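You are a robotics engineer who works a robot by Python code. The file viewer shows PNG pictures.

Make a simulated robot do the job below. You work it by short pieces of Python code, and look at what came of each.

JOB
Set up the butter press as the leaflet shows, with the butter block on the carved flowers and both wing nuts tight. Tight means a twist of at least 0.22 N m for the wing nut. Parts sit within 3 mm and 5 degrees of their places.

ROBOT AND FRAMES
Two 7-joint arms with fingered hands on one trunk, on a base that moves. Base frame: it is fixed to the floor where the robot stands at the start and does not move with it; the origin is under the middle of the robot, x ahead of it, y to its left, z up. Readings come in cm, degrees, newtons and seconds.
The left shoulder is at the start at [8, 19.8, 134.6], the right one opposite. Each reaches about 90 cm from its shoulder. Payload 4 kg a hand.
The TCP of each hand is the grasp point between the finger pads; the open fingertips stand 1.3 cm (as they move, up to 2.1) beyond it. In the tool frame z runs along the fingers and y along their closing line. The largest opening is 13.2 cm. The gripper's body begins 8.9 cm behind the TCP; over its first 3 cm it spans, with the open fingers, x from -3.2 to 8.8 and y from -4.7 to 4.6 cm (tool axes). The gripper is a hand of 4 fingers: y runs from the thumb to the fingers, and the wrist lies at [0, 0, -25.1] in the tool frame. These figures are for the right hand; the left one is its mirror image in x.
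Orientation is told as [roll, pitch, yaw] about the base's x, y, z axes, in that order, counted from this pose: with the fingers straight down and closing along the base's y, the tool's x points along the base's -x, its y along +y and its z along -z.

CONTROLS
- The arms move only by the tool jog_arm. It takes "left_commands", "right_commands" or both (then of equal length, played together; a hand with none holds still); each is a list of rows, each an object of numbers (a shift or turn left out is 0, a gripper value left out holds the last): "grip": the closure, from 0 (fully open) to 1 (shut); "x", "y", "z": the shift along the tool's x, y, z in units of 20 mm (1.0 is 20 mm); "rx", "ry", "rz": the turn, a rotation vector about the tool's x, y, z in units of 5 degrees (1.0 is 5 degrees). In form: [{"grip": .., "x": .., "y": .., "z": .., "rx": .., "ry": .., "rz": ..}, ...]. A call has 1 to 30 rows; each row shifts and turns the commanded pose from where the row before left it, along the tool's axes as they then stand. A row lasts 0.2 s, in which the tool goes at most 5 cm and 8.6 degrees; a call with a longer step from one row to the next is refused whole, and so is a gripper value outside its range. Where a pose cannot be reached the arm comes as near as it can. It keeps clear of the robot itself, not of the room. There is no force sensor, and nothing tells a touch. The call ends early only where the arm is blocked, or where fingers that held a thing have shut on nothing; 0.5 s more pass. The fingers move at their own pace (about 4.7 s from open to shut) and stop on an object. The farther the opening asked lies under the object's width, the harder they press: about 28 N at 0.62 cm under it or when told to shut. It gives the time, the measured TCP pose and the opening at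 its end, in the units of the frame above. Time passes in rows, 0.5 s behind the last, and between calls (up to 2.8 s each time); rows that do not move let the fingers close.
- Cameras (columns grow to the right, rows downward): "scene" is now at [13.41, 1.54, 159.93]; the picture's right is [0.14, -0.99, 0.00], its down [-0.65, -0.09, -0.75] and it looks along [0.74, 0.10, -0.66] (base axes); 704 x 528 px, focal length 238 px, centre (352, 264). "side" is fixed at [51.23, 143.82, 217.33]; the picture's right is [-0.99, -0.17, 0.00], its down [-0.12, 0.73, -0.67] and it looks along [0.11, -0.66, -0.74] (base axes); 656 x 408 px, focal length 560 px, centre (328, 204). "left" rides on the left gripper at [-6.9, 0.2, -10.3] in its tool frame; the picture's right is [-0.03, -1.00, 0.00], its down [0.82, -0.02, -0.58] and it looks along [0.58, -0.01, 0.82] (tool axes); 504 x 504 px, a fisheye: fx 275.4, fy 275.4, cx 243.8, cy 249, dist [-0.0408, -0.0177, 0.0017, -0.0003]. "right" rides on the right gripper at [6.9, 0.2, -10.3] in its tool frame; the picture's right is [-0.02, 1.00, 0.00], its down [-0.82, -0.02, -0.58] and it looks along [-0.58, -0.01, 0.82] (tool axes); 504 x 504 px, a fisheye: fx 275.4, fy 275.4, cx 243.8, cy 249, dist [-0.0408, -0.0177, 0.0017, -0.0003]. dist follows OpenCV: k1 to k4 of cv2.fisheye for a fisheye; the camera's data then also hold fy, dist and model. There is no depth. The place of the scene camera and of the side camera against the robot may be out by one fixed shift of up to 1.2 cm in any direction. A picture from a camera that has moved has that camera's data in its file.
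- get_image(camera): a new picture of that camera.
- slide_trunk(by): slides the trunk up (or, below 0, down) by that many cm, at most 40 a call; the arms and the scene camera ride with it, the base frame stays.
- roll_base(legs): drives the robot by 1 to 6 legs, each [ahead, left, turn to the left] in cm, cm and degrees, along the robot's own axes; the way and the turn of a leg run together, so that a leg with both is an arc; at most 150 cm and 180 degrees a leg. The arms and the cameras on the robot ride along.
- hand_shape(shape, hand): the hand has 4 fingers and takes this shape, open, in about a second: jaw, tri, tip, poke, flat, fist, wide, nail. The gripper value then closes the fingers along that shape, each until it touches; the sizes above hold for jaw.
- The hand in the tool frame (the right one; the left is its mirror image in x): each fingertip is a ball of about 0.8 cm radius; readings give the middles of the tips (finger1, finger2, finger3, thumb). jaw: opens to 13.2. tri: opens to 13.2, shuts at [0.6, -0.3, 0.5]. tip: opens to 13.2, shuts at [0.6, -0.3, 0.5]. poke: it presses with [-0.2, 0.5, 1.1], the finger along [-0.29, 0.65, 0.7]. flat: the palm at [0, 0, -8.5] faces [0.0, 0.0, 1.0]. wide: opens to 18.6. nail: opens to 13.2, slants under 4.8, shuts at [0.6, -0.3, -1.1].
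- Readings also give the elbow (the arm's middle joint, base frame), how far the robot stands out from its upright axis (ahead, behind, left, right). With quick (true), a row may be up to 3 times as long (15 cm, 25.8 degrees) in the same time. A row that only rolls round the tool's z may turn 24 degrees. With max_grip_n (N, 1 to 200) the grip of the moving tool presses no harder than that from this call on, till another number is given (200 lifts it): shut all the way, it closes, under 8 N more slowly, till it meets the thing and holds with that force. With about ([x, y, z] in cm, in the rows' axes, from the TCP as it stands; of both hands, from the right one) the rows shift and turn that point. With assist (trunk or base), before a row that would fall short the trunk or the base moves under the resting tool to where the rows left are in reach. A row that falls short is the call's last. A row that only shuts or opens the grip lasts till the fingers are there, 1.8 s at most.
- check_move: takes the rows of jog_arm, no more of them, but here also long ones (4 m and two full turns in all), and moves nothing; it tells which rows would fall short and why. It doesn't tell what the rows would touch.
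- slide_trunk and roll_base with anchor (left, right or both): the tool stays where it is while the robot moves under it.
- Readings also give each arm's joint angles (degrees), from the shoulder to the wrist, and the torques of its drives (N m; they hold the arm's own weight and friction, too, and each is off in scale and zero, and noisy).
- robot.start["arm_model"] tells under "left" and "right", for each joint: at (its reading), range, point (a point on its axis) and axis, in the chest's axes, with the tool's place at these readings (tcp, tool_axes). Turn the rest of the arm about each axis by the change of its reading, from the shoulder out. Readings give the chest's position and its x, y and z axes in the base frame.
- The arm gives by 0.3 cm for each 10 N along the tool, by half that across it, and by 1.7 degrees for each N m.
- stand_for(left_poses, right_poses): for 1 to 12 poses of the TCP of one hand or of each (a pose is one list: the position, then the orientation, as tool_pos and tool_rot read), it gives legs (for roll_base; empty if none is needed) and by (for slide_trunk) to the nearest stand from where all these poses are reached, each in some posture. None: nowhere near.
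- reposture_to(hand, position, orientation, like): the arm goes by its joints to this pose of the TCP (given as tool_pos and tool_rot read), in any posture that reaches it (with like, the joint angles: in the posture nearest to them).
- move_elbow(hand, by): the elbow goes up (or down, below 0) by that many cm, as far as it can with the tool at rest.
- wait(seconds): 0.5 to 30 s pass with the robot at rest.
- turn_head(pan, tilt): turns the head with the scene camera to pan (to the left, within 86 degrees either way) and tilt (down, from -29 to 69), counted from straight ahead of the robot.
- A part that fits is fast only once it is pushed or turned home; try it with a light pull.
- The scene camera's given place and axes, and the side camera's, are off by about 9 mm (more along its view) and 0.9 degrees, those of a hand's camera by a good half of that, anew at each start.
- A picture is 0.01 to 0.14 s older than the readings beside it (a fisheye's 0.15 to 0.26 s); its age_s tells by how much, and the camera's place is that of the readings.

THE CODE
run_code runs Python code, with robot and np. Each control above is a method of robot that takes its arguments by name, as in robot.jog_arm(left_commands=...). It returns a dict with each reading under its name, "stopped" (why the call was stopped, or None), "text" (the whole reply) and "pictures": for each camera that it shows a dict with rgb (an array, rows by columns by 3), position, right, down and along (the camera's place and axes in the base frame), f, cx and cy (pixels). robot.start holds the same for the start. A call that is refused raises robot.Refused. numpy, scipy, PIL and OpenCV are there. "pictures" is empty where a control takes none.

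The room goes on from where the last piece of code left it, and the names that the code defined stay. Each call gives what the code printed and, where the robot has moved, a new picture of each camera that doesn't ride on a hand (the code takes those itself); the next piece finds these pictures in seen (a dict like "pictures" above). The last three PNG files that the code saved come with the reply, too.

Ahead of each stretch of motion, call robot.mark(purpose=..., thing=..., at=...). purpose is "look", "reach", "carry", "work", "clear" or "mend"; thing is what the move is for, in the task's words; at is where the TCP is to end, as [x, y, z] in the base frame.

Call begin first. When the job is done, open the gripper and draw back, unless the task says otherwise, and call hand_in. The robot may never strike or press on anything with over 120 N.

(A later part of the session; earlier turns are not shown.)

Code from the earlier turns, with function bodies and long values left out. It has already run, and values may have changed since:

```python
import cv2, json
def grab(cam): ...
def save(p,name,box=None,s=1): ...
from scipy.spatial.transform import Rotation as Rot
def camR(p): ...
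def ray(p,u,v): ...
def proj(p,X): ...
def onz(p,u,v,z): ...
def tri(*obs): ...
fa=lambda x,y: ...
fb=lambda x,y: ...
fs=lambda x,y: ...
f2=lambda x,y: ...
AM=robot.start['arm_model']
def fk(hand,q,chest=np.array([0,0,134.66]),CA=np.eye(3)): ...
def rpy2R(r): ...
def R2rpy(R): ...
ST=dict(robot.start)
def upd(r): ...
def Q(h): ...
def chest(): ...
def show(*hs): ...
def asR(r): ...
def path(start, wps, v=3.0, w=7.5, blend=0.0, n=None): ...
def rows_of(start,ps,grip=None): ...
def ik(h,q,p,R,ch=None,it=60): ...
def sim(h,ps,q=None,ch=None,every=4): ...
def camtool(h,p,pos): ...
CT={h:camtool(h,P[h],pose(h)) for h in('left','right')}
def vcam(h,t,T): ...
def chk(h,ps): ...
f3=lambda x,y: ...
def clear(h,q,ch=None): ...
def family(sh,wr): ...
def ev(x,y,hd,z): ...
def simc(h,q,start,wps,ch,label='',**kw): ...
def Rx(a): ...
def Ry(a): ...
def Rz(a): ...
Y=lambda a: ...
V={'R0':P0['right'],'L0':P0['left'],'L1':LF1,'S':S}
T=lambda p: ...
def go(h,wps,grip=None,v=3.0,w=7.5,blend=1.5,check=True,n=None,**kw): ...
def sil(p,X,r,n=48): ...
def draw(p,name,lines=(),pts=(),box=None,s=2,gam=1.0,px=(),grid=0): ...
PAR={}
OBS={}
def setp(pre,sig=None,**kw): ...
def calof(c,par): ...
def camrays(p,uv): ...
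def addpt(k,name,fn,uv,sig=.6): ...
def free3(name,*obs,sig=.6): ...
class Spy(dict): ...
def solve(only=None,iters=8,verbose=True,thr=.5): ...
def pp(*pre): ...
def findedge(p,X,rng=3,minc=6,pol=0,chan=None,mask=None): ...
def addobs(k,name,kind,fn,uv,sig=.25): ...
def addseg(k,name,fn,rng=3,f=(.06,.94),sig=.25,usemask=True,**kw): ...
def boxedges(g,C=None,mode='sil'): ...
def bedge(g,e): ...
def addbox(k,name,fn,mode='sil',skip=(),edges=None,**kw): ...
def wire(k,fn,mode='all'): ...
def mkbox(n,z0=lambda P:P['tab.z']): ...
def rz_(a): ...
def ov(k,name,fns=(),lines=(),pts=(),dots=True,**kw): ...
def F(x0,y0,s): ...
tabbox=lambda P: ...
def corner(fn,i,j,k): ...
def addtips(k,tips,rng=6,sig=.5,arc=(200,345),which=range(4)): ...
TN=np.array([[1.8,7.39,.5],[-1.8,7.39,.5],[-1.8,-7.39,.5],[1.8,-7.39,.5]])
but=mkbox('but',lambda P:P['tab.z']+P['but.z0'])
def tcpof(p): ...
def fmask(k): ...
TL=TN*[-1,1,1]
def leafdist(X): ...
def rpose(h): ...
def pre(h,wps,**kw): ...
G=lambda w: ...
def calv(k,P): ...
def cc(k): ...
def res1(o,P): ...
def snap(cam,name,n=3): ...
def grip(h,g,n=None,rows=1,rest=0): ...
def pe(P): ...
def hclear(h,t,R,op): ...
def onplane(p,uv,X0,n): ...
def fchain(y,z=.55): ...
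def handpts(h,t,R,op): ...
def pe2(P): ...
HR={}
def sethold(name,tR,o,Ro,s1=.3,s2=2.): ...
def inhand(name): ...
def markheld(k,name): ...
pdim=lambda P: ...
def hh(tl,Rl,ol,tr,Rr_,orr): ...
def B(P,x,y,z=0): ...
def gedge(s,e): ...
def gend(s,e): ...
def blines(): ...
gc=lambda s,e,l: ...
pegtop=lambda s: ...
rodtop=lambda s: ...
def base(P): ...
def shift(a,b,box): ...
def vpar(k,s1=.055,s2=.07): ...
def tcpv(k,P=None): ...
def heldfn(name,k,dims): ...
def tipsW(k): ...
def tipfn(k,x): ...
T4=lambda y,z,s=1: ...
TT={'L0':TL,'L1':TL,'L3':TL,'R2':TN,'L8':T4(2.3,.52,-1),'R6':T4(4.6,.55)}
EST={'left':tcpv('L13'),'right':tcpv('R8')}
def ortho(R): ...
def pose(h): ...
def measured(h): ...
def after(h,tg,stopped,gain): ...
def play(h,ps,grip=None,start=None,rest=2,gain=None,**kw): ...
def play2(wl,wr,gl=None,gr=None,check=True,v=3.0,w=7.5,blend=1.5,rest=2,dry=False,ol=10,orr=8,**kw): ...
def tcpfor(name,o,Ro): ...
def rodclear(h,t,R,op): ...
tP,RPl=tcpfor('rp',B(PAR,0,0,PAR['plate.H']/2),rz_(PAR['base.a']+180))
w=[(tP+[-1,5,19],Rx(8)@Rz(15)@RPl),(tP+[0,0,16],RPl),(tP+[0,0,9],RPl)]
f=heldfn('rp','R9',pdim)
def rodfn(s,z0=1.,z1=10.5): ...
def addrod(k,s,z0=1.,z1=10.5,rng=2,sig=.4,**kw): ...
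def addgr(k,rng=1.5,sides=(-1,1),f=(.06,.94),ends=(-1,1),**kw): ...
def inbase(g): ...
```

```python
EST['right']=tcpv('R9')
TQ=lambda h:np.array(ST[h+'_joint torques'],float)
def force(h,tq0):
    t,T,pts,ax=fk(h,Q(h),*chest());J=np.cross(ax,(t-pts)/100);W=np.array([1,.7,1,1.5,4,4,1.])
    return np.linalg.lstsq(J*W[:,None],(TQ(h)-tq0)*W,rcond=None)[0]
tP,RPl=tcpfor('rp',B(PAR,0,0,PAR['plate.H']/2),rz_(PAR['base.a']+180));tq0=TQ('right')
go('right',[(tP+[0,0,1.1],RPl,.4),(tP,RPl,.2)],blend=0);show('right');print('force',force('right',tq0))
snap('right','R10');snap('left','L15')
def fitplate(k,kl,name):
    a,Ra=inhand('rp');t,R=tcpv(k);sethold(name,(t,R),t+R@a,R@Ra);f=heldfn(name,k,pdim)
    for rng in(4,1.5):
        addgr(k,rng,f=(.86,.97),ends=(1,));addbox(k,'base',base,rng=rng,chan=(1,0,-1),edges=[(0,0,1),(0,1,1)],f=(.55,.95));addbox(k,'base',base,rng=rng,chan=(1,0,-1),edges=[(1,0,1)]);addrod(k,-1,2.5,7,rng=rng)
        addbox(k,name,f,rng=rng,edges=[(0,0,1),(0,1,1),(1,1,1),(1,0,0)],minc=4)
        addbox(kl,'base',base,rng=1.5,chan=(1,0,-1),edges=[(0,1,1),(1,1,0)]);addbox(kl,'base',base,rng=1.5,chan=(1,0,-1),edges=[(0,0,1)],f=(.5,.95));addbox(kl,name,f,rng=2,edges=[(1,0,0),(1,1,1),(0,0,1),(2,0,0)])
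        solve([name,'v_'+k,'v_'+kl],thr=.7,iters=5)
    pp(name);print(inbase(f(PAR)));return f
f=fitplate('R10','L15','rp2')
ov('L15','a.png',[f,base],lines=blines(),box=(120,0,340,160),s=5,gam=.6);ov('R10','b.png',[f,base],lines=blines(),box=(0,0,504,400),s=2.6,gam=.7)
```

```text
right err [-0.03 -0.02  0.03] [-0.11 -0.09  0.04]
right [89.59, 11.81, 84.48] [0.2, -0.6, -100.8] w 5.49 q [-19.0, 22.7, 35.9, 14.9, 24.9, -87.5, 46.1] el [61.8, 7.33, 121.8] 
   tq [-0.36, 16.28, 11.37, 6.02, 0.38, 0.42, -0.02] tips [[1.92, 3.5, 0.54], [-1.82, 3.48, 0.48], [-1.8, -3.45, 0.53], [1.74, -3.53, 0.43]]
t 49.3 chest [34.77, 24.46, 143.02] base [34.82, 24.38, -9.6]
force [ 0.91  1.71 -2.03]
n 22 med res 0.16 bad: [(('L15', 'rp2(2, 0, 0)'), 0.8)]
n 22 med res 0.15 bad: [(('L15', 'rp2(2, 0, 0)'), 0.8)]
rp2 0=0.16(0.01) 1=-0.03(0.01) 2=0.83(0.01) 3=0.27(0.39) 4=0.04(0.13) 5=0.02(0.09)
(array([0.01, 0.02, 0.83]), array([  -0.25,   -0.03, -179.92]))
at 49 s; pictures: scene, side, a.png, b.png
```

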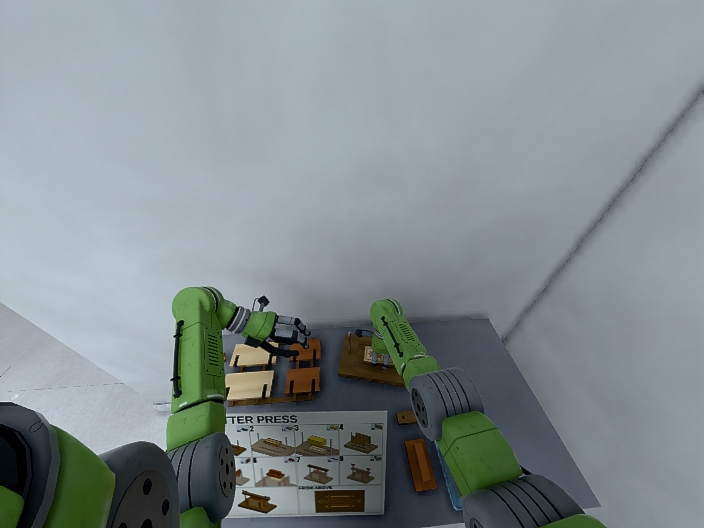

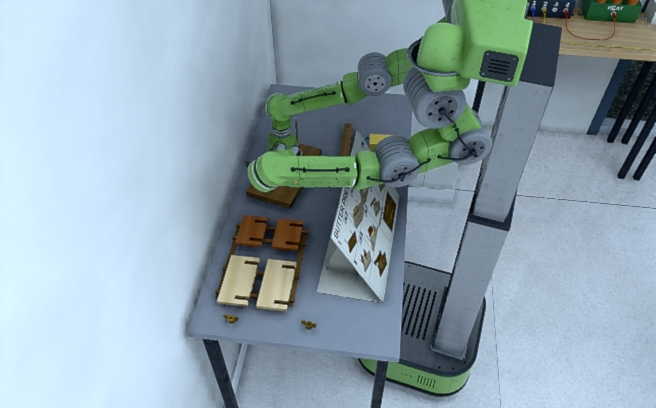

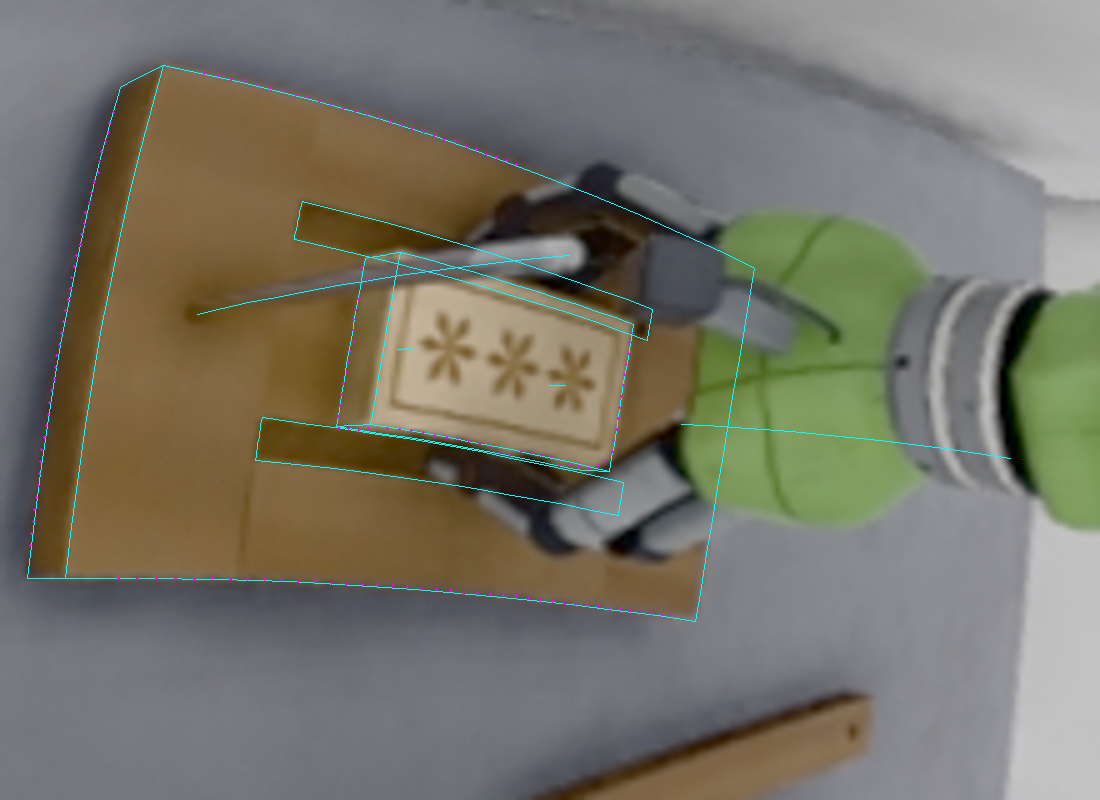

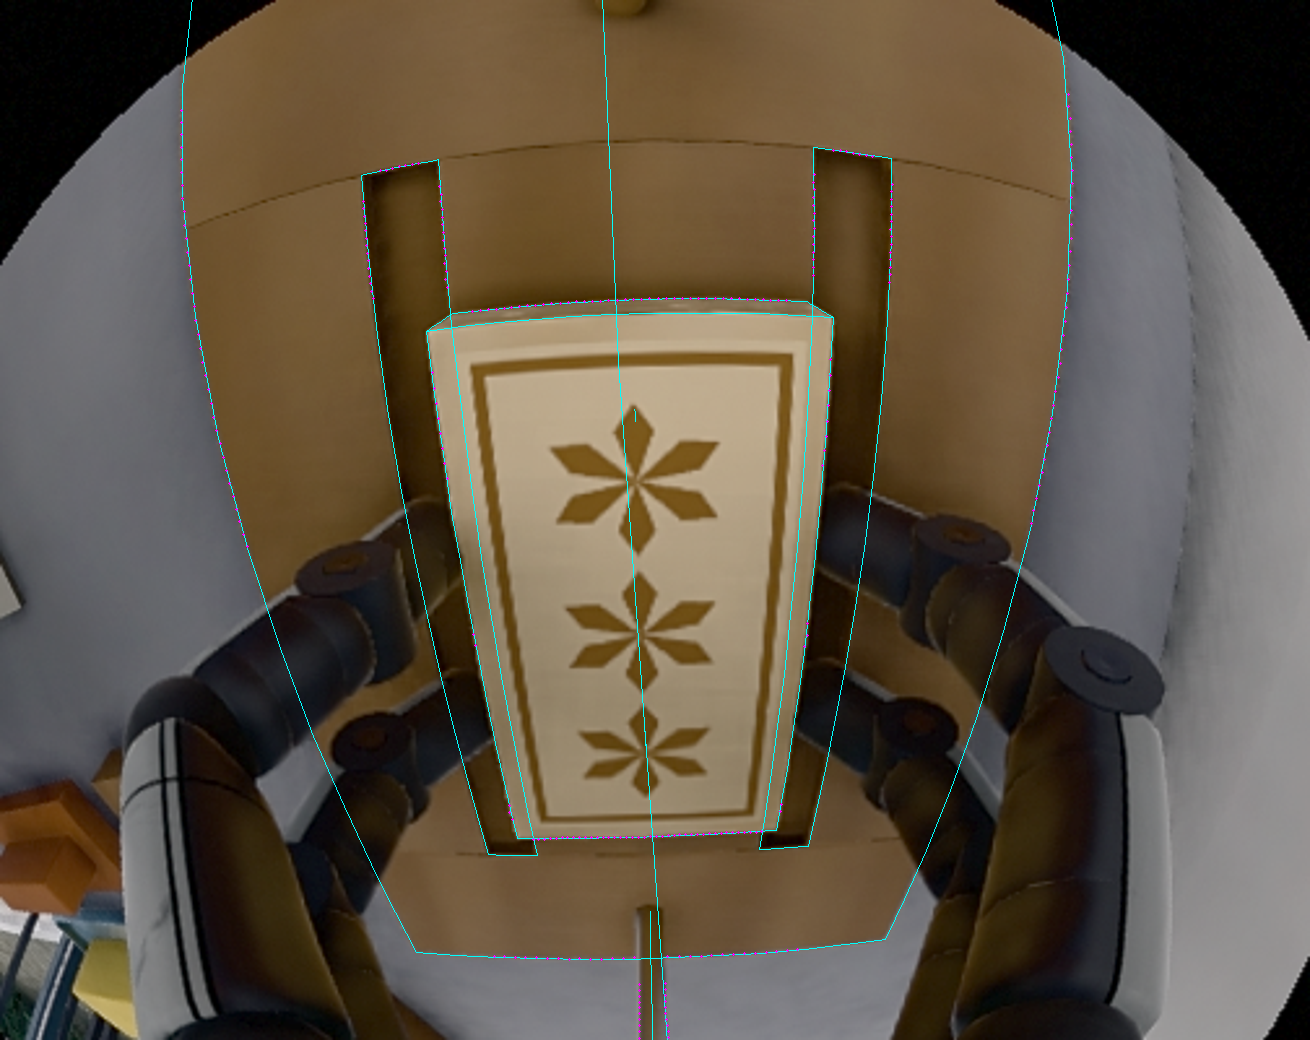

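```python
robot.mark(purpose='work',thing='carved plate',at=tP.tolist())
tq1=TQ('right')
go('right',[(tP-[0,0,.45],RPl,.15)],blend=0,rest=0);show('right');print('force',force('right',tq1))
go('right',[(tP+[0,0,.15],RPl,.2)],blend=0,rest=1);show('right');print('force',force('right',tq1))
snap('right','R11');snap('left','L16');f=fitplate('R11','L16','rp3')
```

```text
right err [ 0.2  -0.01  0.35] [-0.19 -0.08  0.04]
right [89.85, 11.8, 84.3] [0.2, -0.6, -100.8] w 5.48 q [-19.0, 23.6, 34.8, 14.7, 24.8, -86.9, 45.8] el [61.98, 7.33, 121.88] 
   tq [-0.74, 14.29, 9.7, 5.0, 0.55, 0.66, 0.02] tips [[1.77, 3.43, 0.41], [-1.8, 3.49, 0.47], [-1.85, -3.56, 0.57], [1.82, -3.57, 0.6]]
t 50.4 chest [34.76, 24.34, 142.95] base [34.81, 24.38, -9.6]
force [ 0.74  0.82 -4.74]
right err [-0.02  0.08 -0.  ] [-0.25 -0.04  0.07]
right [89.53, 11.85, 84.5] [0.2, -0.6, -100.8] w 5.47 q [-19.0, 22.2, 36.6, 15.0, 25.1, -87.8, 46.3] el [61.34, 7.42, 121.69] 
   tq [-0.2, 17.15, 11.39, 5.51, 0.29, 0.07, -0.02] tips [[1.85, 3.44, 0.51], [-1.79, 3.38, 0.5], [-1.7, -3.41, 0.44], [1.87, -3.46, 0.53]]
t 51.5 chest [34.83, 24.47, 143.0] base [34.82, 24.39, -9.6]
force [-1.6  -0.61  1.7 ]
n 22 med res 0.11 bad: []
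n 22 med res 0.12 bad: []
rp3 0=0.15(0.01) 1=-0.05(0.01) 2=0.78(0.01) 3=0.07(0.38) 4=-0.08(0.13) 5=-0.06(0.10)
(array([0.02, 0.04, 0.97]), array([  -0.06,   -0.21, -179.86]))
at 52 s; pictures: scene, side
```

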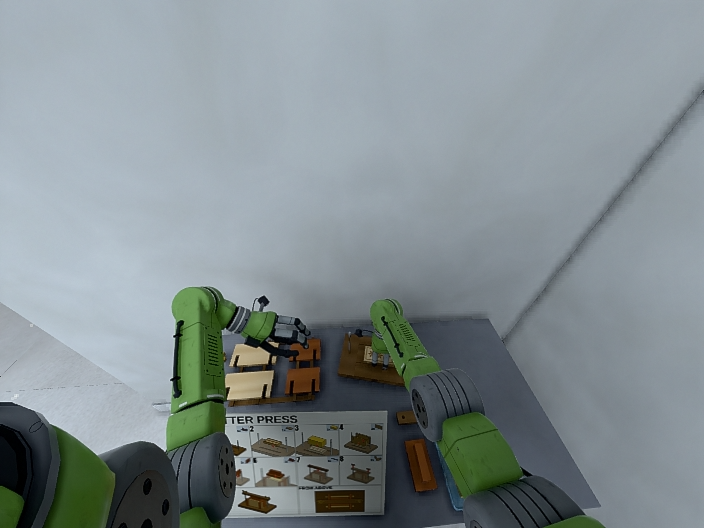

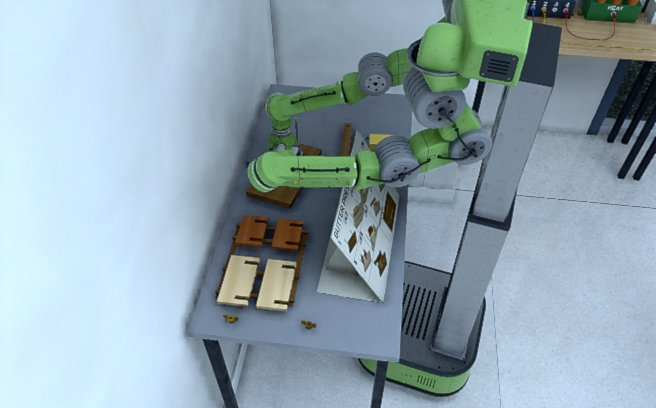

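```python
tq1=TQ('right')
go('right',[(tP-[0,0,1.2],RPl,.25)],blend=0,rest=1);show('right');print('force',force('right',tq1))
snap('right','R12');snap('left','L17');vpar('R12',.1,.15);f=fitplate('R12','L17','rp4')
```

```text
right err [0.17 0.07 0.56] [-0.07 -0.19 -0.05]
right [89.87, 11.82, 83.78] [0.2, -0.5, -100.9] w 5.5 q [-18.9, 24.8, 32.9, 14.4, 24.3, -85.6, 45.3] el [61.97, 7.37, 121.76] 
   tq [0.32, 13.2, 7.44, 3.57, 0.03, 0.69, -0.02] tips [[1.74, 3.36, 0.35], [-1.82, 3.41, 0.34], [-1.71, -3.59, 0.42], [1.74, -3.53, 0.45]]
t 53.0 chest [34.61, 24.43, 142.95] base [34.81, 24.39, -9.6]
force [  3.82  -0.54 -12.21]
n 20 med res 0.32 bad: [(('R12', 'rod-1-1'), 0.7), (('R12', 'rp4(0, 1, 1)'), 1.3), (('R12', 'rp4(1, 0, 0)'), 1.0), (('L17', 'rp4(1, 0, 0)'), 1.5), (('L17', 'rp4(0, 0, 1)'), 0.7), (('L17', 'rp4(2, 0, 0)'), 1.5)]
n 22 med res 0.22 bad: [(('R12', 'rod-1-1'), 0.7), (('L17', 'rp4(1, 0, 0)'), 1.2), (('L17', 'rp4(0, 0, 1)'), 0.7), (('L17', 'rp4(2, 0, 0)'), 1.7)]
rp4 0=0.05(0.01) 1=-0.09(0.01) 2=0.94(0.01) 3=-0.56(0.52) 4=-0.25(0.17) 5=2.45(0.10)
(array([-0.04,  0.02,  0.15]), array([  0.72,  -0.28, 177.62]))
at 53 s; pictures: scene, side
```

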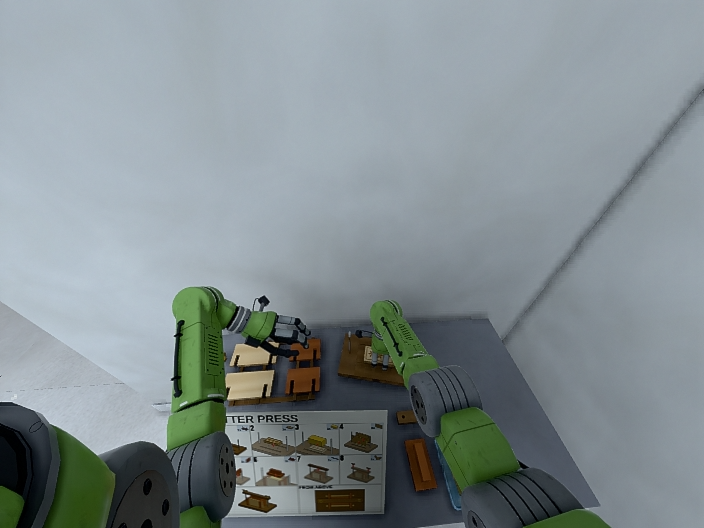

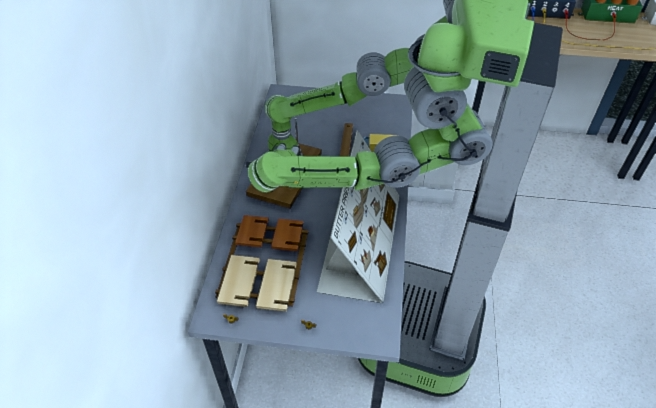

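```python
for k in list(OBS):
    if k[1].startswith('rp4'): del OBS[k]
def seated(P): return B(P,0,0,P['plate.H']/2),rz_(P['base.a']+180),-pdim(P)/2,pdim(P)/2
solve(['v_R12','v_L17']);pp('v_R12')
ov('L17','a.png',[seated,base],lines=blines(),box=(120,0,340,160),s=5,gam=.6);ov('R12','b.png',[seated,base],lines=blines()[:8],box=(0,0,504,400),s=2.6,gam=.7)
```

```text
n 14 med res 0.12 bad: [(('R12', 'rod-1-1'), 0.7)]
v_R12 0=0.00(0.02) 1=0.11(0.01) 2=-0.08(0.01) 3=-0.06(0.04) 4=-0.04(0.07) 5=-0.12(0.04)
at 53 s; pictures: a.png, b.png
```

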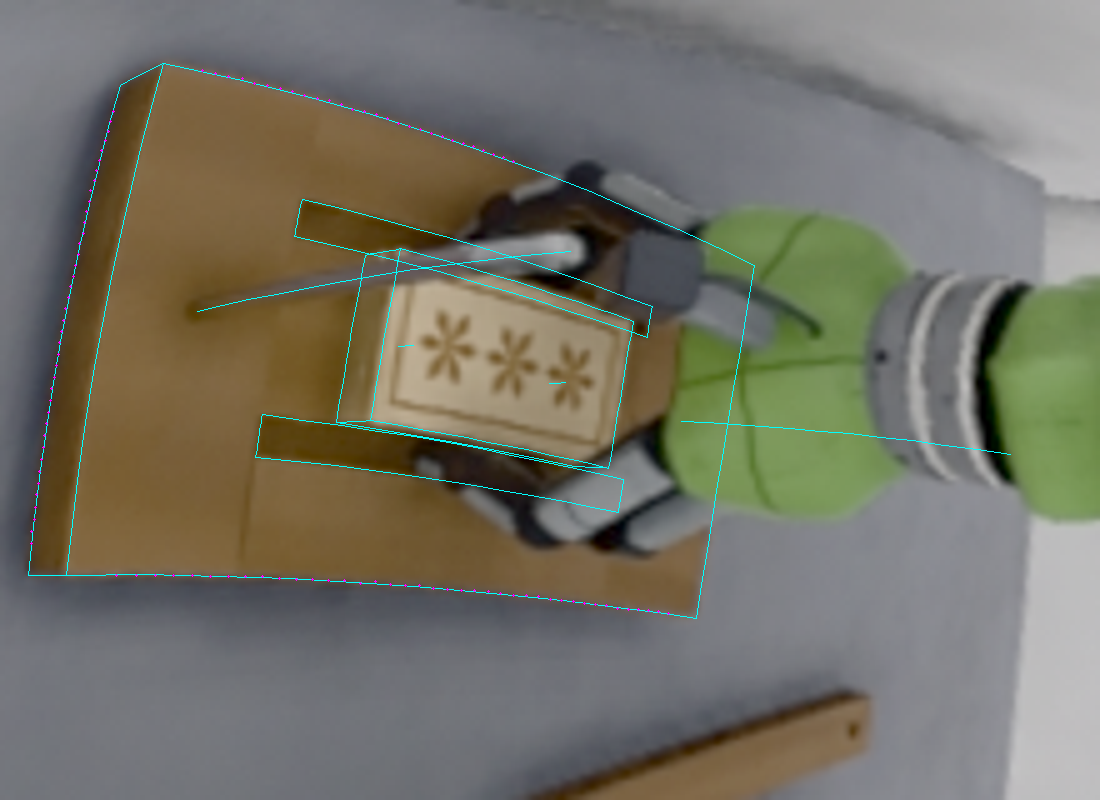

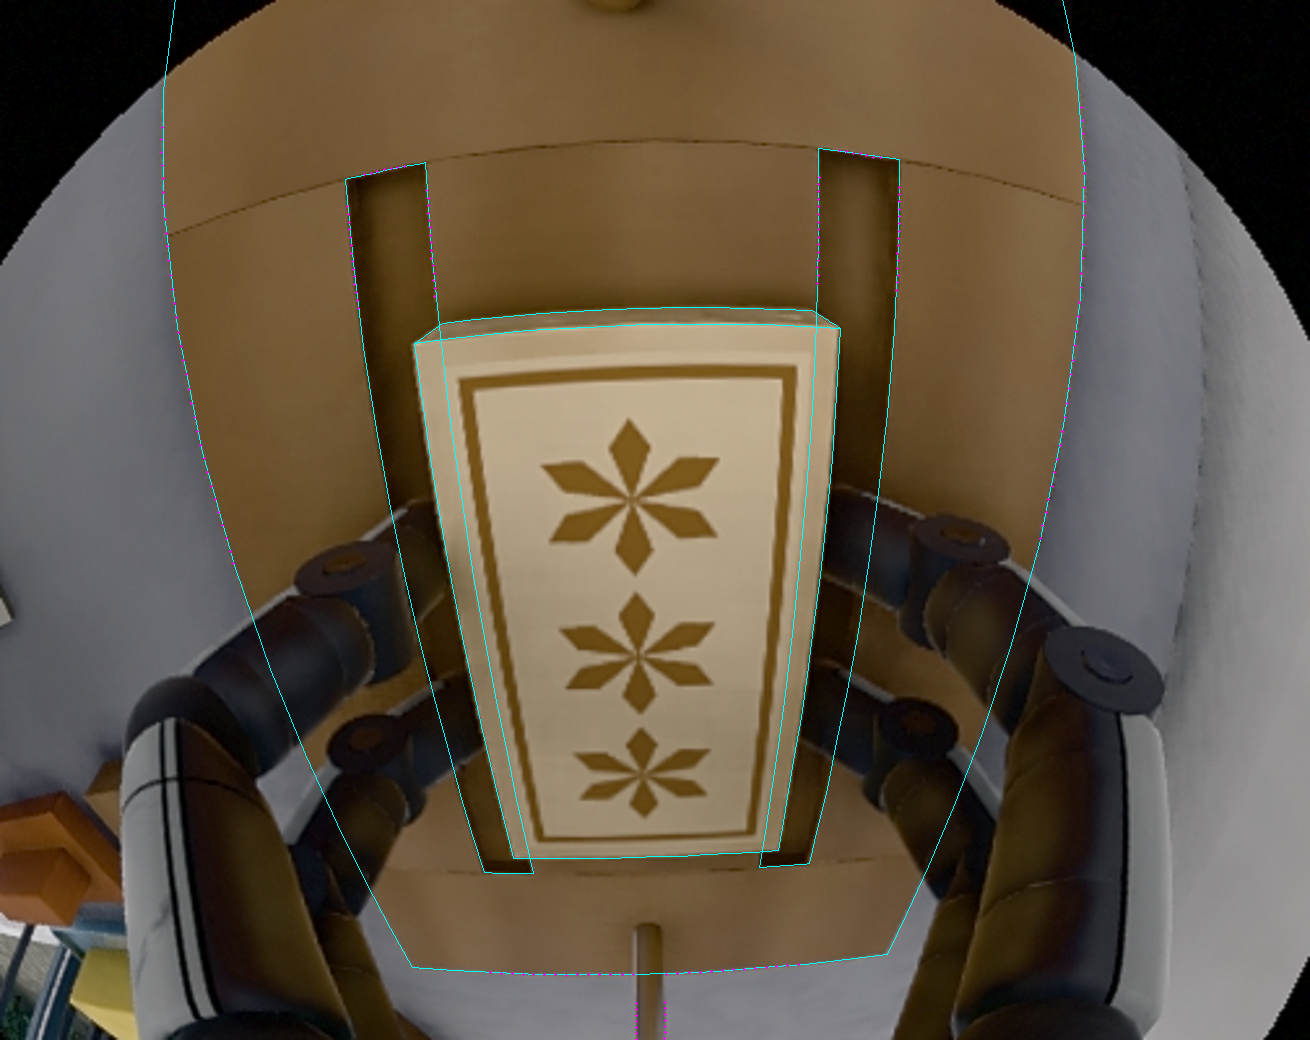

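```python
go('right',[(tP-[0,0,.25],RPl,.25)],blend=0,rest=1);show('right');print('force',force('right',tq1))
snap('right','R13');snap('left','L18');PAR['rp.2']-=.45;f=fitplate('R13','L18','rp5');PAR['rp.2']+=.45
```

```text
right err [0.07 0.02 0.09] [-0.17 -0.06  0.07]
right [89.73, 11.74, 84.28] [0.1, -0.6, -100.8] w 5.47 q [-18.9, 23.0, 35.5, 14.7, 24.8, -87.0, 45.8] el [61.67, 7.32, 121.77] 
   tq [0.77, 17.14, 11.25, 5.58, 0.04, 0.0, 0.0] tips [[1.77, 3.39, 0.48], [-1.88, 3.47, 0.49], [-1.83, -3.53, 0.45], [1.87, -3.51, 0.48]]
t 54.1 chest [34.86, 24.41, 142.96] base [34.82, 24.39, -9.6]
force [ 0.46 -1.18 -0.34]
n 22 med res 0.10 bad: []
n 22 med res 0.10 bad: [(('L18', 'rp5(2, 0, 0)'), 0.7)]
rp5 0=0.09(0.01) 1=-0.03(0.01) 2=0.31(0.01) 3=0.28(0.37) 4=0.27(0.12) 5=-0.13(0.08)
(array([-0.05,  0.03,  0.9 ]), array([  -0.26,    0.17, -179.75]))
at 54 s; pictures: scene, side
```

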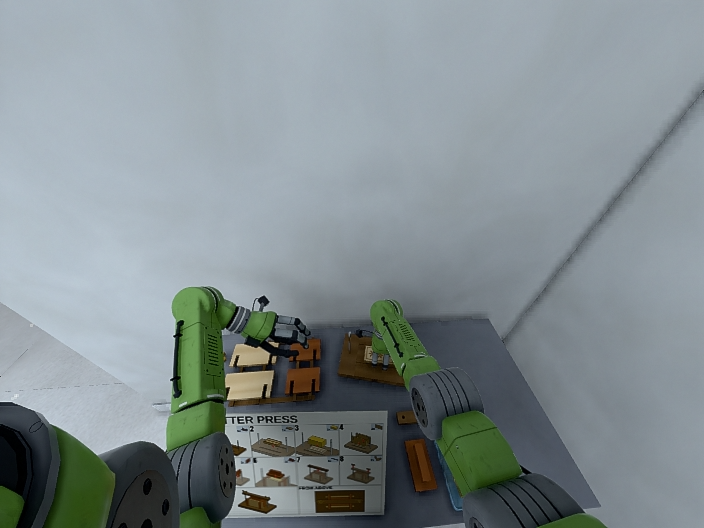

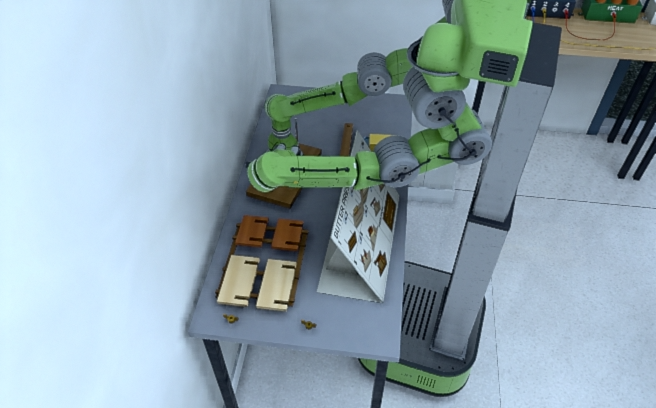

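```python
pp('but');bt=np.array([PAR['but.x'],PAR['but.y'],PAR['tab.z']+PAR['but.z0']+PAR['but.H']-1.0]);Rb=Y(PAR['but.a'])
w=[(tP+[0,0,7],RPl,2.),([85,11,98],Y(-95)),([74,-1,97],Y(-35)),([63,-6.3,92],Rb),(bt+[0,0,4.5],Rb)]
ps=path(pose('right'),w+[(bt,Rb)],blend=1.5);sim('right',ps,every=2);pre('right',w)
print(min(rodclear('right',*a,7.5) for a in ps),np.min([hclear('right',*a,7.5) for a in ps],0),chk('right',ps))
```

```text
but x=57.83(0.04) y=-6.84(0.04) a=6.37(0.08) L=10.25(0.02) W=5.28(0.01) H=4.25(0.04) z0=0.59(0.04)
0 [90. 12. 86.] [   0.   -0. -101.] q [-19.  20.  40.  15.  26. -91.  47.] e0.00 el [ 61.   7. 122.] wr [ 90.  12. 111.]
2 [89. 12. 90.] [   0.   -0. -100.] q [-19.  15.  51.  16.  30. -98.  50.] e0.00 el [ 60.   7. 123.] wr [ 89.  12. 115.]
4 [87. 11. 94.] [  0.  -0. -98.] q [ -19.    4.   66.   19.   34. -108.   52.] e0.00 el [ 57.   7. 124.] wr [ 87.  12. 120.]
6 [84. 10. 97.] [ -0.  -0. -90.] q [ -17.   -8.   78.   23.   38. -115.   46.] e0.00 el [ 54.   6. 124.] wr [ 84.  10. 123.]
8 [82.  7. 98.] [  0.   0. -76.] q [ -14.  -18.   83.   30.   40. -118.   31.] e0.00 el [ 51.   5. 123.] wr [ 82.   7. 123.]
10 [79.  4. 97.] [  0.   0. -62.] q [ -10.  -26.   86.   38.   41. -120.   14.] e0.00 el [ 48.   4. 122.] wr [ 79.   4. 123.]
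12 [76.  1. 97.] [  0.   0. -47.] q [  -6.  -34.   87.   45.   42. -121.   -5.] e0.00 el [ 46.   3. 122.] wr [ 76.   1. 122.]
14 [73. -1. 96.] [  0.   0. -32.] q [  -1.  -41.   86.   53.   42. -121.  -24.] e0.00 el [ 43.   3. 121.] wr [ 73.  -1. 122.]
16 [69. -3. 95.] [  0.   0. -18.] q [   3.  -48.   82.   62.   41. -120.  -44.] e0.00 el [ 39.   4. 120.] wr [ 69.  -3. 120.]
18 [65. -5. 93.] [ 0.  0. -3.] q [   9.  -53.   77.   71.   39. -117.  -66.] e0.00 el [ 36.   5. 119.] wr [ 65.  -5. 118.]
20 [61. -6. 91.] [0. 0. 5.] q [  15.  -57.   71.   78.   37. -112.  -83.] e0.00 el [ 33.   6. 118.] wr [ 61.  -6. 116.]
22 [58. -7. 87.] [0. 0. 6.] q [  20.  -58.   64.   79.   32. -103.  -93.] e0.00 el [ 32.   8. 118.] wr [ 58.  -7. 112.]
23 [58. -7. 84.] [0. 0. 6.] q [ 20. -54.  60.  76.  30. -98. -96.] e0.00 el [ 32.   8. 117.] wr [ 58.  -7. 109.]
right        22 q [  20.  -60.   66.   81.   34. -106.  -92.] maxerr 0.00 minclear 6.9 end 16.4 el [ 31.   8. 118.]
1.409383058100981 [7.95 2.49] every row is in reach
right fingertips at the last pose, as now bent (base frame): [[55.7, -3.5, 83.3], [59.3, -3.1, 83.3], [60.0, -10.0, 83.3], [56.4, -10.4, 83.2]]
at 54 s; pictures: scene, side
```

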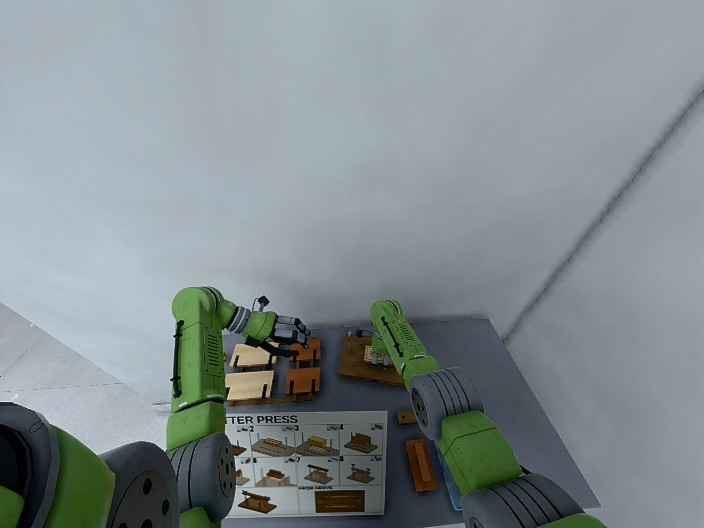

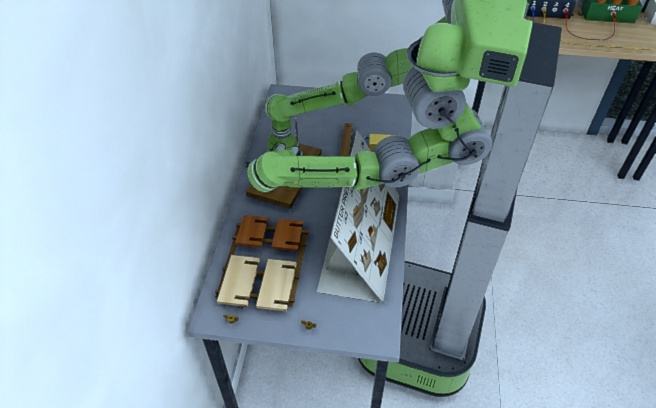

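```python
def ikel(h,q,p,R,elz):
    q,e=ik(h,q,p,R);rg=np.array(AM[h]['range'])
    for _ in range(60):
        t,T,pts,ax=fk(h,q,*chest());d=elz-pts[3][2]
        if abs(d)<.1:break
        J=np.r_[np.cross(ax,(t-pts)/100).T,ax.T*.3];n=np.linalg.svd(J)[2][-1];dz=fk(h,q+n,*chest())[2][3][2]-pts[3][2]
        q,e=ik(h,np.clip(q+n*np.clip(d/dz,-3,3),rg[:,0]+1,rg[:,1]-1),p,R)
    return q
def jsim(h,q0,q1,op=7,n=11):
    for f in np.linspace(0,1,n):
        q=q0+f*(q1-q0);t,R,pts,_=fk(h,q,*chest());print(t.round(1),R2rpy(R).round(0),q.round(0),'arm %.1f hand %.1f tab %.1f rod %.1f'%(clear(h,q),*hclear(h,t,R,op),rodclear(h,t,R,op)))
w=[(tP+[0,0,7],RPl,2.),([85,10,98],Y(-95))]
q0,s=pre('right',w);q1=ikel('right',[20,-30,20,110,40,-120,-80],bt+[0,0,5.5],Rb,112.3);jsim('right',q0,q1)
```

```text
right        7 q [ -17.   -6.   78.   22.   38. -115.   51.] maxerr 0.00 minclear 6.8 end 11.6 el [ 55.   6. 125.]
[85. 10. 98.] [  0.  -0. -95.] [ -17.   -6.   78.   22.   38. -115.   51.] arm 11.6 hand 13.8 tab 16.7 rod 5.7
[84.   6.9 96. ] [ -0.   0. -85.] [ -14.   -9.   73.   31.   39. -116.   38.] arm 10.8 hand 14.5 tab 14.8 rod 3.2
[82.5  4.  94.2] [ -0.   0. -75.] [ -10.  -12.   68.   39.   39. -117.   25.] arm 10.5 hand 13.6 tab 12.9 rod 1.0
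[80.5  1.3 92.5] [ -0.   0. -65.] [  -6.  -15.   63.   48.   40. -118.   11.] arm 10.9 hand 12.0 tab 11.3 rod 0.3
[78.  -1.1 91.1] [  0.   0. -55.] [  -2.  -18.   57.   57.   41. -119.   -2.] arm 11.7 hand 11.7 tab 9.8 rod 2.8
[75.1 -3.1 89.9] [  0.   0. -44.] [   1.  -21.   52.   66.   41. -120.  -15.] arm 12.6 hand 12.5 tab 8.7 rod 6.2
[71.9 -4.8 89.1] [  0.   0. -34.] [   5.  -24.   47.   75.   42. -121.  -28.] arm 13.8 hand 14.0 tab 7.8 rod 10.0
[68.5 -6.  88.6] [  0.   0. -24.] [   9.  -27.   42.   84.   42. -122.  -42.] arm 15.0 hand 15.9 tab 7.3 rod 14.1
[65.  -6.7 88.4] [  0.   0. -14.] [  13.  -30.   37.   93.   43. -123.  -55.] arm 16.1 hand 15.8 tab 7.1 rod 18.4
[61.4 -7.  88.6] [ 0.  0. -4.] [  16.  -33.   31.  102.   44. -124.  -68.] arm 16.4 hand 15.3 tab 7.4 rod 22.5
[57.8 -6.8 89.3] [0. 0. 6.] [  20.  -36.   26.  111.   44. -125.  -82.] arm 16.5 hand 15.1 tab 8.0 rod 25.6
at 54 s; pictures: none, as the robot has not moved
```

```python
def repost(h,p,R,q):
    r=upd(robot.reposture_to(hand=h,position=[float(a) for a in p],orientation=[float(a) for a in R2rpy(R)],like=[float(a) for a in q]));after(h,(np.array(p,float),R),r['stopped'],.5);return r
w=[(tP+[0,0,7],RPl,2.),([85,11,97],Y(-95)),([77,4,97],Y(-65))]
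q0,s=pre('right',w);q1=ikel('right',q1,bt+[.5,0,6],Rb,112.0);jsim('right',q0,q1,n=6)
robot.mark(purpose='clear',thing='carved plate',at=[85,11,97])
go('right',[(tP-[0,0,.45],RPl)],rest=0,check=False)
grip('right',G(7.4))
robot.mark(purpose='reach',thing='butter block',at=bt.tolist())
r=go('right',w,rest=0)
if not r['stopped']:
    repost('right',bt+[.5,0,6],Rb,q1);upd(robot.wait(seconds=.5));show('right')
    snap('right','R14');snap('left','L19')
    ov('L19','a.png',[seated,base],lines=blines(),box=(120,0,340,160),s=5,gam=.6);ov('R14','b.png',[but],box=(0,0,504,400),s=2.6,gam=.7)
```

```text
right        11 q [ -10.  -32.   88.   40.   40. -119.   16.] maxerr 0.00 minclear 6.8 end 10.3 el [ 46.   4. 122.]
[77.  4. 97.] [  0.  -0. -65.] [ -10.  -32.   88.   40.   40. -119.   16.] arm 10.3 hand 7.4 tab 15.7 rod 5.1
[74.8  0.3 94.2] [  0.   0. -51.] [  -4.  -33.   76.   55.   41. -120.   -3.] arm 11.8 hand 8.1 tab 13.0 rod 6.2
[71.6 -2.7 92. ] [  0.   0. -37.] [   2.  -33.   63.   69.   42. -122.  -22.] arm 13.2 hand 11.4 tab 10.7 rod 9.9
[67.6 -5.  90.4] [  0.   0. -22.] [   8.  -34.   50.   83.   43. -124.  -41.] arm 14.6 hand 14.8 tab 9.2 rod 15.0
[63.  -6.4 89.7] [ 0.  0. -8.] [  13.  -34.   38.   98.   44. -126.  -60.] arm 15.8 hand 14.8 tab 8.4 rod 20.7
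[58.3 -6.8 89.8] [-0. -0.  6.] [  19.  -35.   25.  112.   46. -128.  -80.] arm 16.5 hand 15.1 tab 8.5 rod 25.3
right err [0.05 0.09 0.07] [-0.2   0.12  0.03]
right [89.57, 11.98, 84.24] [0.2, -0.5, -100.6] w 7.2 q [-19.0, 23.0, 35.3, 14.7, 24.7, -86.8, 45.7] el [61.51, 7.19, 121.84] 
   tq [1.06, 14.62, 10.12, 5.17, -0.04, 0.14, 0.03] tips [[1.8, 4.07, 0.49], [-1.77, 4.46, 0.45], [-1.8, -4.27, 0.57], [1.84, -4.49, 0.61]]
t 56.4 chest [34.74, 24.49, 142.89] base [34.82, 24.39, -9.6]
right err [-0.04 -0.01  0.15] [ 0.09 -0.17 -0.04]
right err [-0.03  0.13  0.07] [0.22 0.22 0.12]
right [58.2, -6.78, 89.69] [0.3, 0.3, 6.4] w 7.62 q [19.7, -37.4, 29.9, 109.1, 45.5, -127.6, -79.9] el [31.53, 7.63, 112.1] 
   tq [0.08, 1.46, 6.04, 5.86, -0.08, 0.01, 0.04] tips [[1.74, 4.4, 0.48], [-1.77, 4.46, 0.45], [-1.81, -4.5, 0.47], [1.84, -4.49, 0.61]]
t 62.0 chest [34.75, 24.37, 142.69] base [34.82, 24.39, -9.6]
at 62 s; pictures: scene, side, a.png, b.png
```

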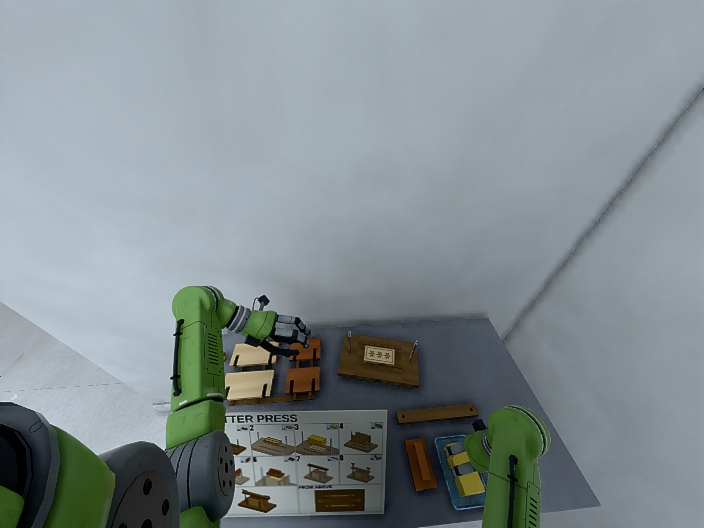

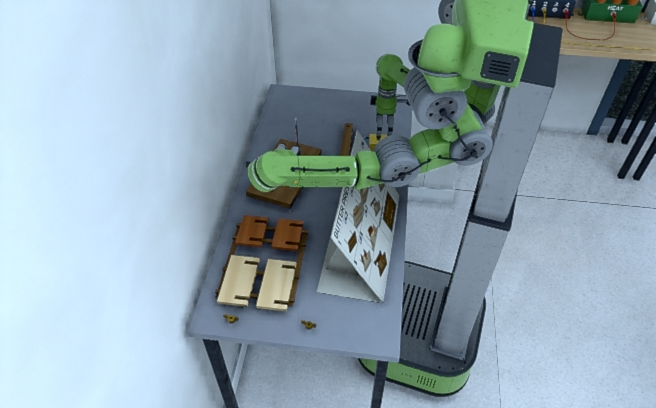

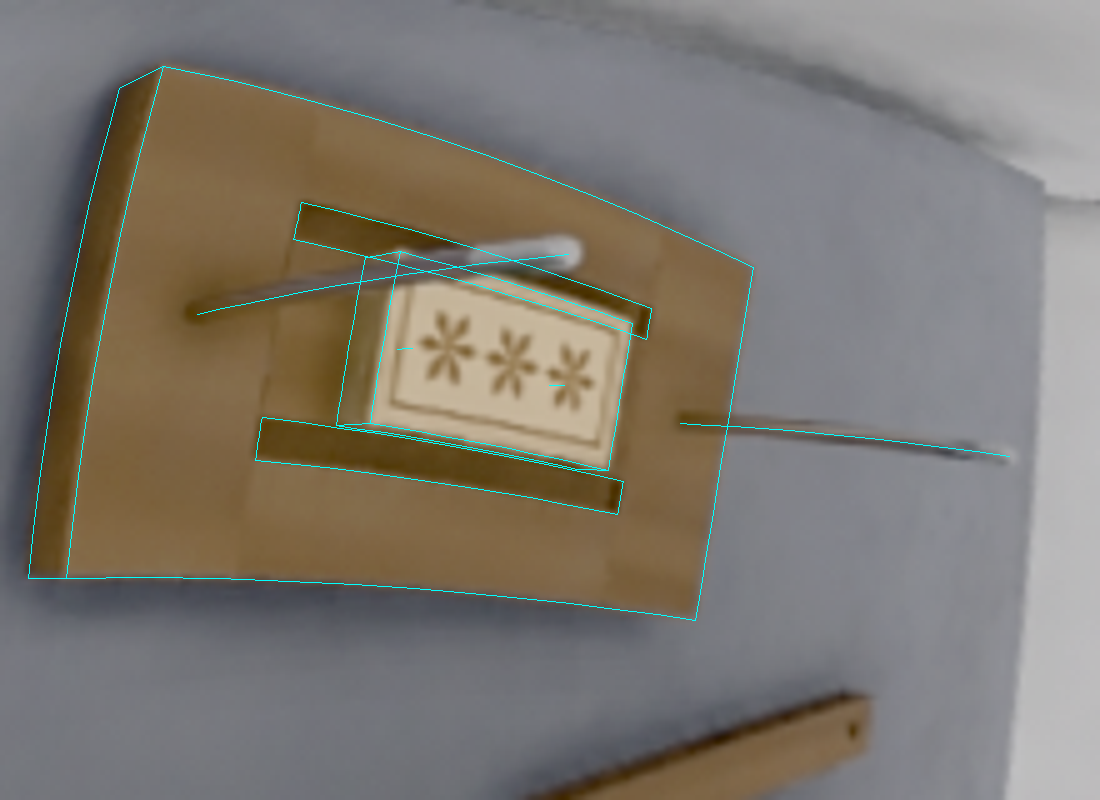

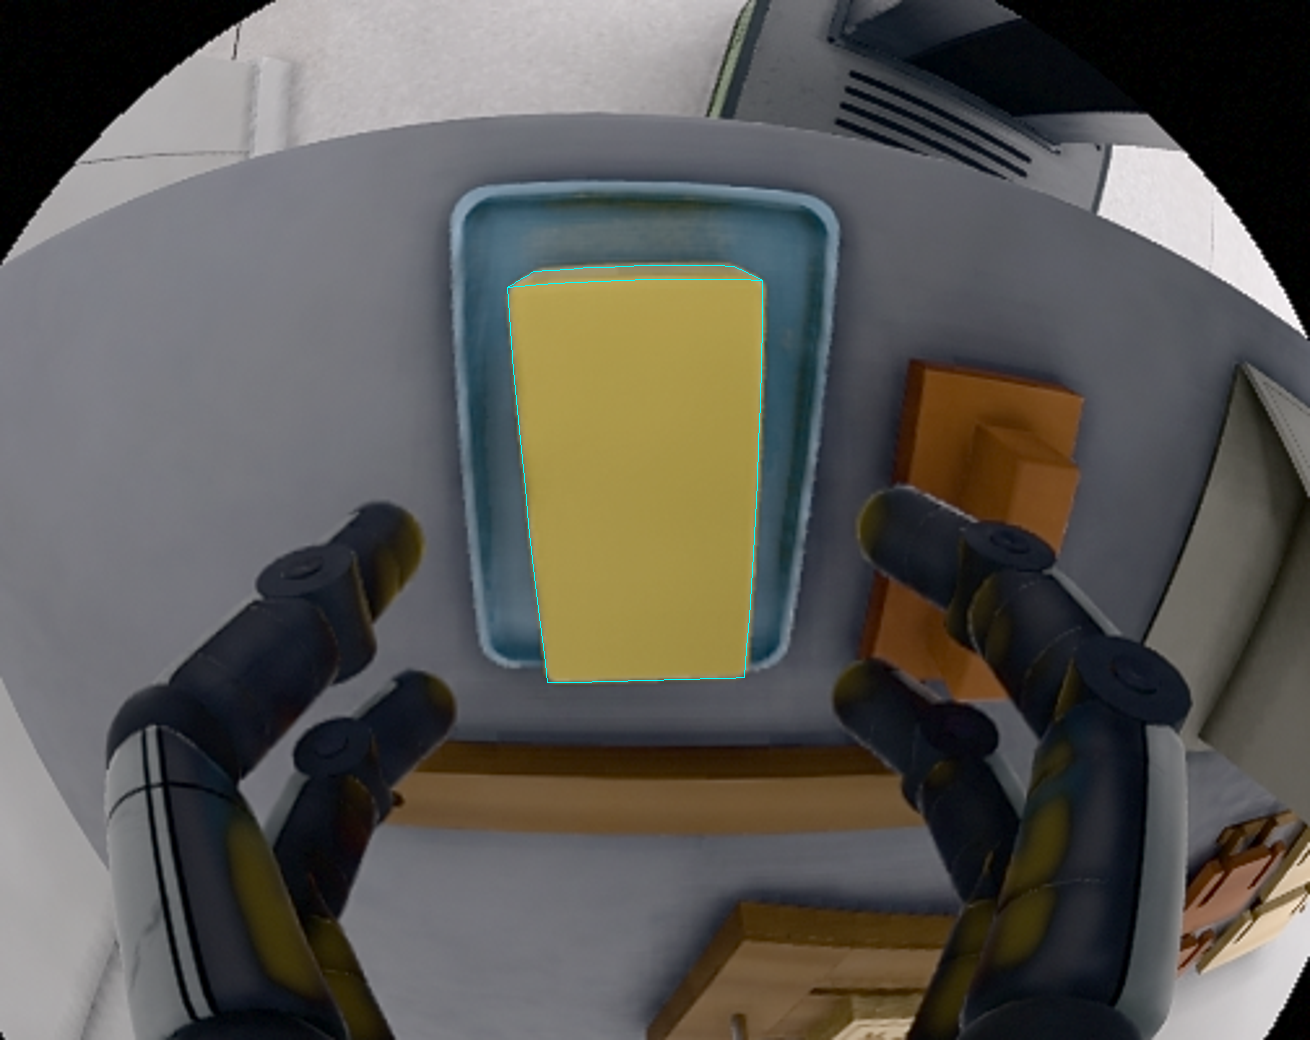

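```python
addbox('R14','but',but,rng=2,mode='all',minc=4);addbox('R14','tab',tabbox,edges=[(1,0,1)],f=(.1,.42),rng=3)
addgr('L19');addbox('L19','base',base,rng=1.5,chan=(1,0,-1));addbox('L19','seat',seated,rng=1.5,edges=[(1,0,1),(1,1,1),(0,0,1)])
solve(thr=.8,iters=4);pp('but','right');EST['right']=tcpv('R14')
bt=np.array([PAR['but.x'],PAR['but.y'],PAR['tab.z']+PAR['but.z0']+PAR['but.H']-1.2]);Rb=Y(PAR['but.a'])
go('right',[(bt,Rb)],v=1.5,rest=0)
grip('right',G(4.85),9,rest=1)
bdim=lambda P:np.array([P['but.L'],P['but.W'],P['but.H']])
sethold('rb',pose('right'),but(PAR)[0]+[0,0,PAR['but.H']/2],but(PAR)[1],.3,1.5)
robot.mark(purpose='carry',thing='butter block',at=B(PAR,0,0,4.7).tolist())
go('right',[(bt+[0,0,1.5],Rb)],v=.5);show('right')
snap('right','R15');f=heldfn('rb','R15',bdim);ov('R15','b.png',[f],box=(0,0,504,400),s=2.6,gam=.7)
```

```text
n 462 med res 0.14 bad: [(('L0', 'tabc01'), 1.0), (('R6', 'tip2'), 0.9)]
but x=57.80(0.03) y=-6.84(0.03) a=6.38(0.07) L=10.26(0.02) W=5.29(0.01) H=4.24(0.03) z0=0.65(0.03)
right 0=-0.14(0.01) 1=-0.20(0.01) 2=0.18(0.02) 3=0.02(0.04) 4=0.05(0.04) 5=0.32(0.04)
right err [ 0.    0.02 -0.06] [-0.3  -0.11 -0.01]
right [57.87, -6.79, 83.5] [-0.1, -0.1, 6.3] w 5.05 q [19.7, -33.9, 21.4, 103.8, 35.9, -111.1, -89.3] el [30.83, 8.19, 111.55] 
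   tq [0.06, 1.48, 5.64, 6.44, -0.07, 0.02, 0.01] tips [[1.73, 3.17, 0.53], [-1.71, 3.17, 0.52], [-1.73, -3.38, 0.52], [1.71, -3.34, 0.55]]
t 65.4 chest [34.76, 24.37, 142.69] base [34.82, 24.39, -9.6]
right err [-0.01 -0.05  0.03] [-0.19 -0.08 -0.08]
right [57.8, -6.81, 85.07] [-0.1, -0.1, 6.3] w 5.05 q [19.7, -35.1, 23.4, 105.6, 37.9, -114.7, -87.5] el [30.82, 8.04, 111.75] 
   tq [0.09, 1.57, 6.22, 6.69, 0.02, -0.1, 0.04] tips [[1.73, 3.17, 0.53], [-1.71, 3.17, 0.52], [-1.73, -3.38, 0.52], [1.71, -3.34, 0.55]]
t 66.5 chest [34.76, 24.35, 142.69] base [34.82, 24.39, -9.6]
at 67 s; pictures: scene, side, b.png
```

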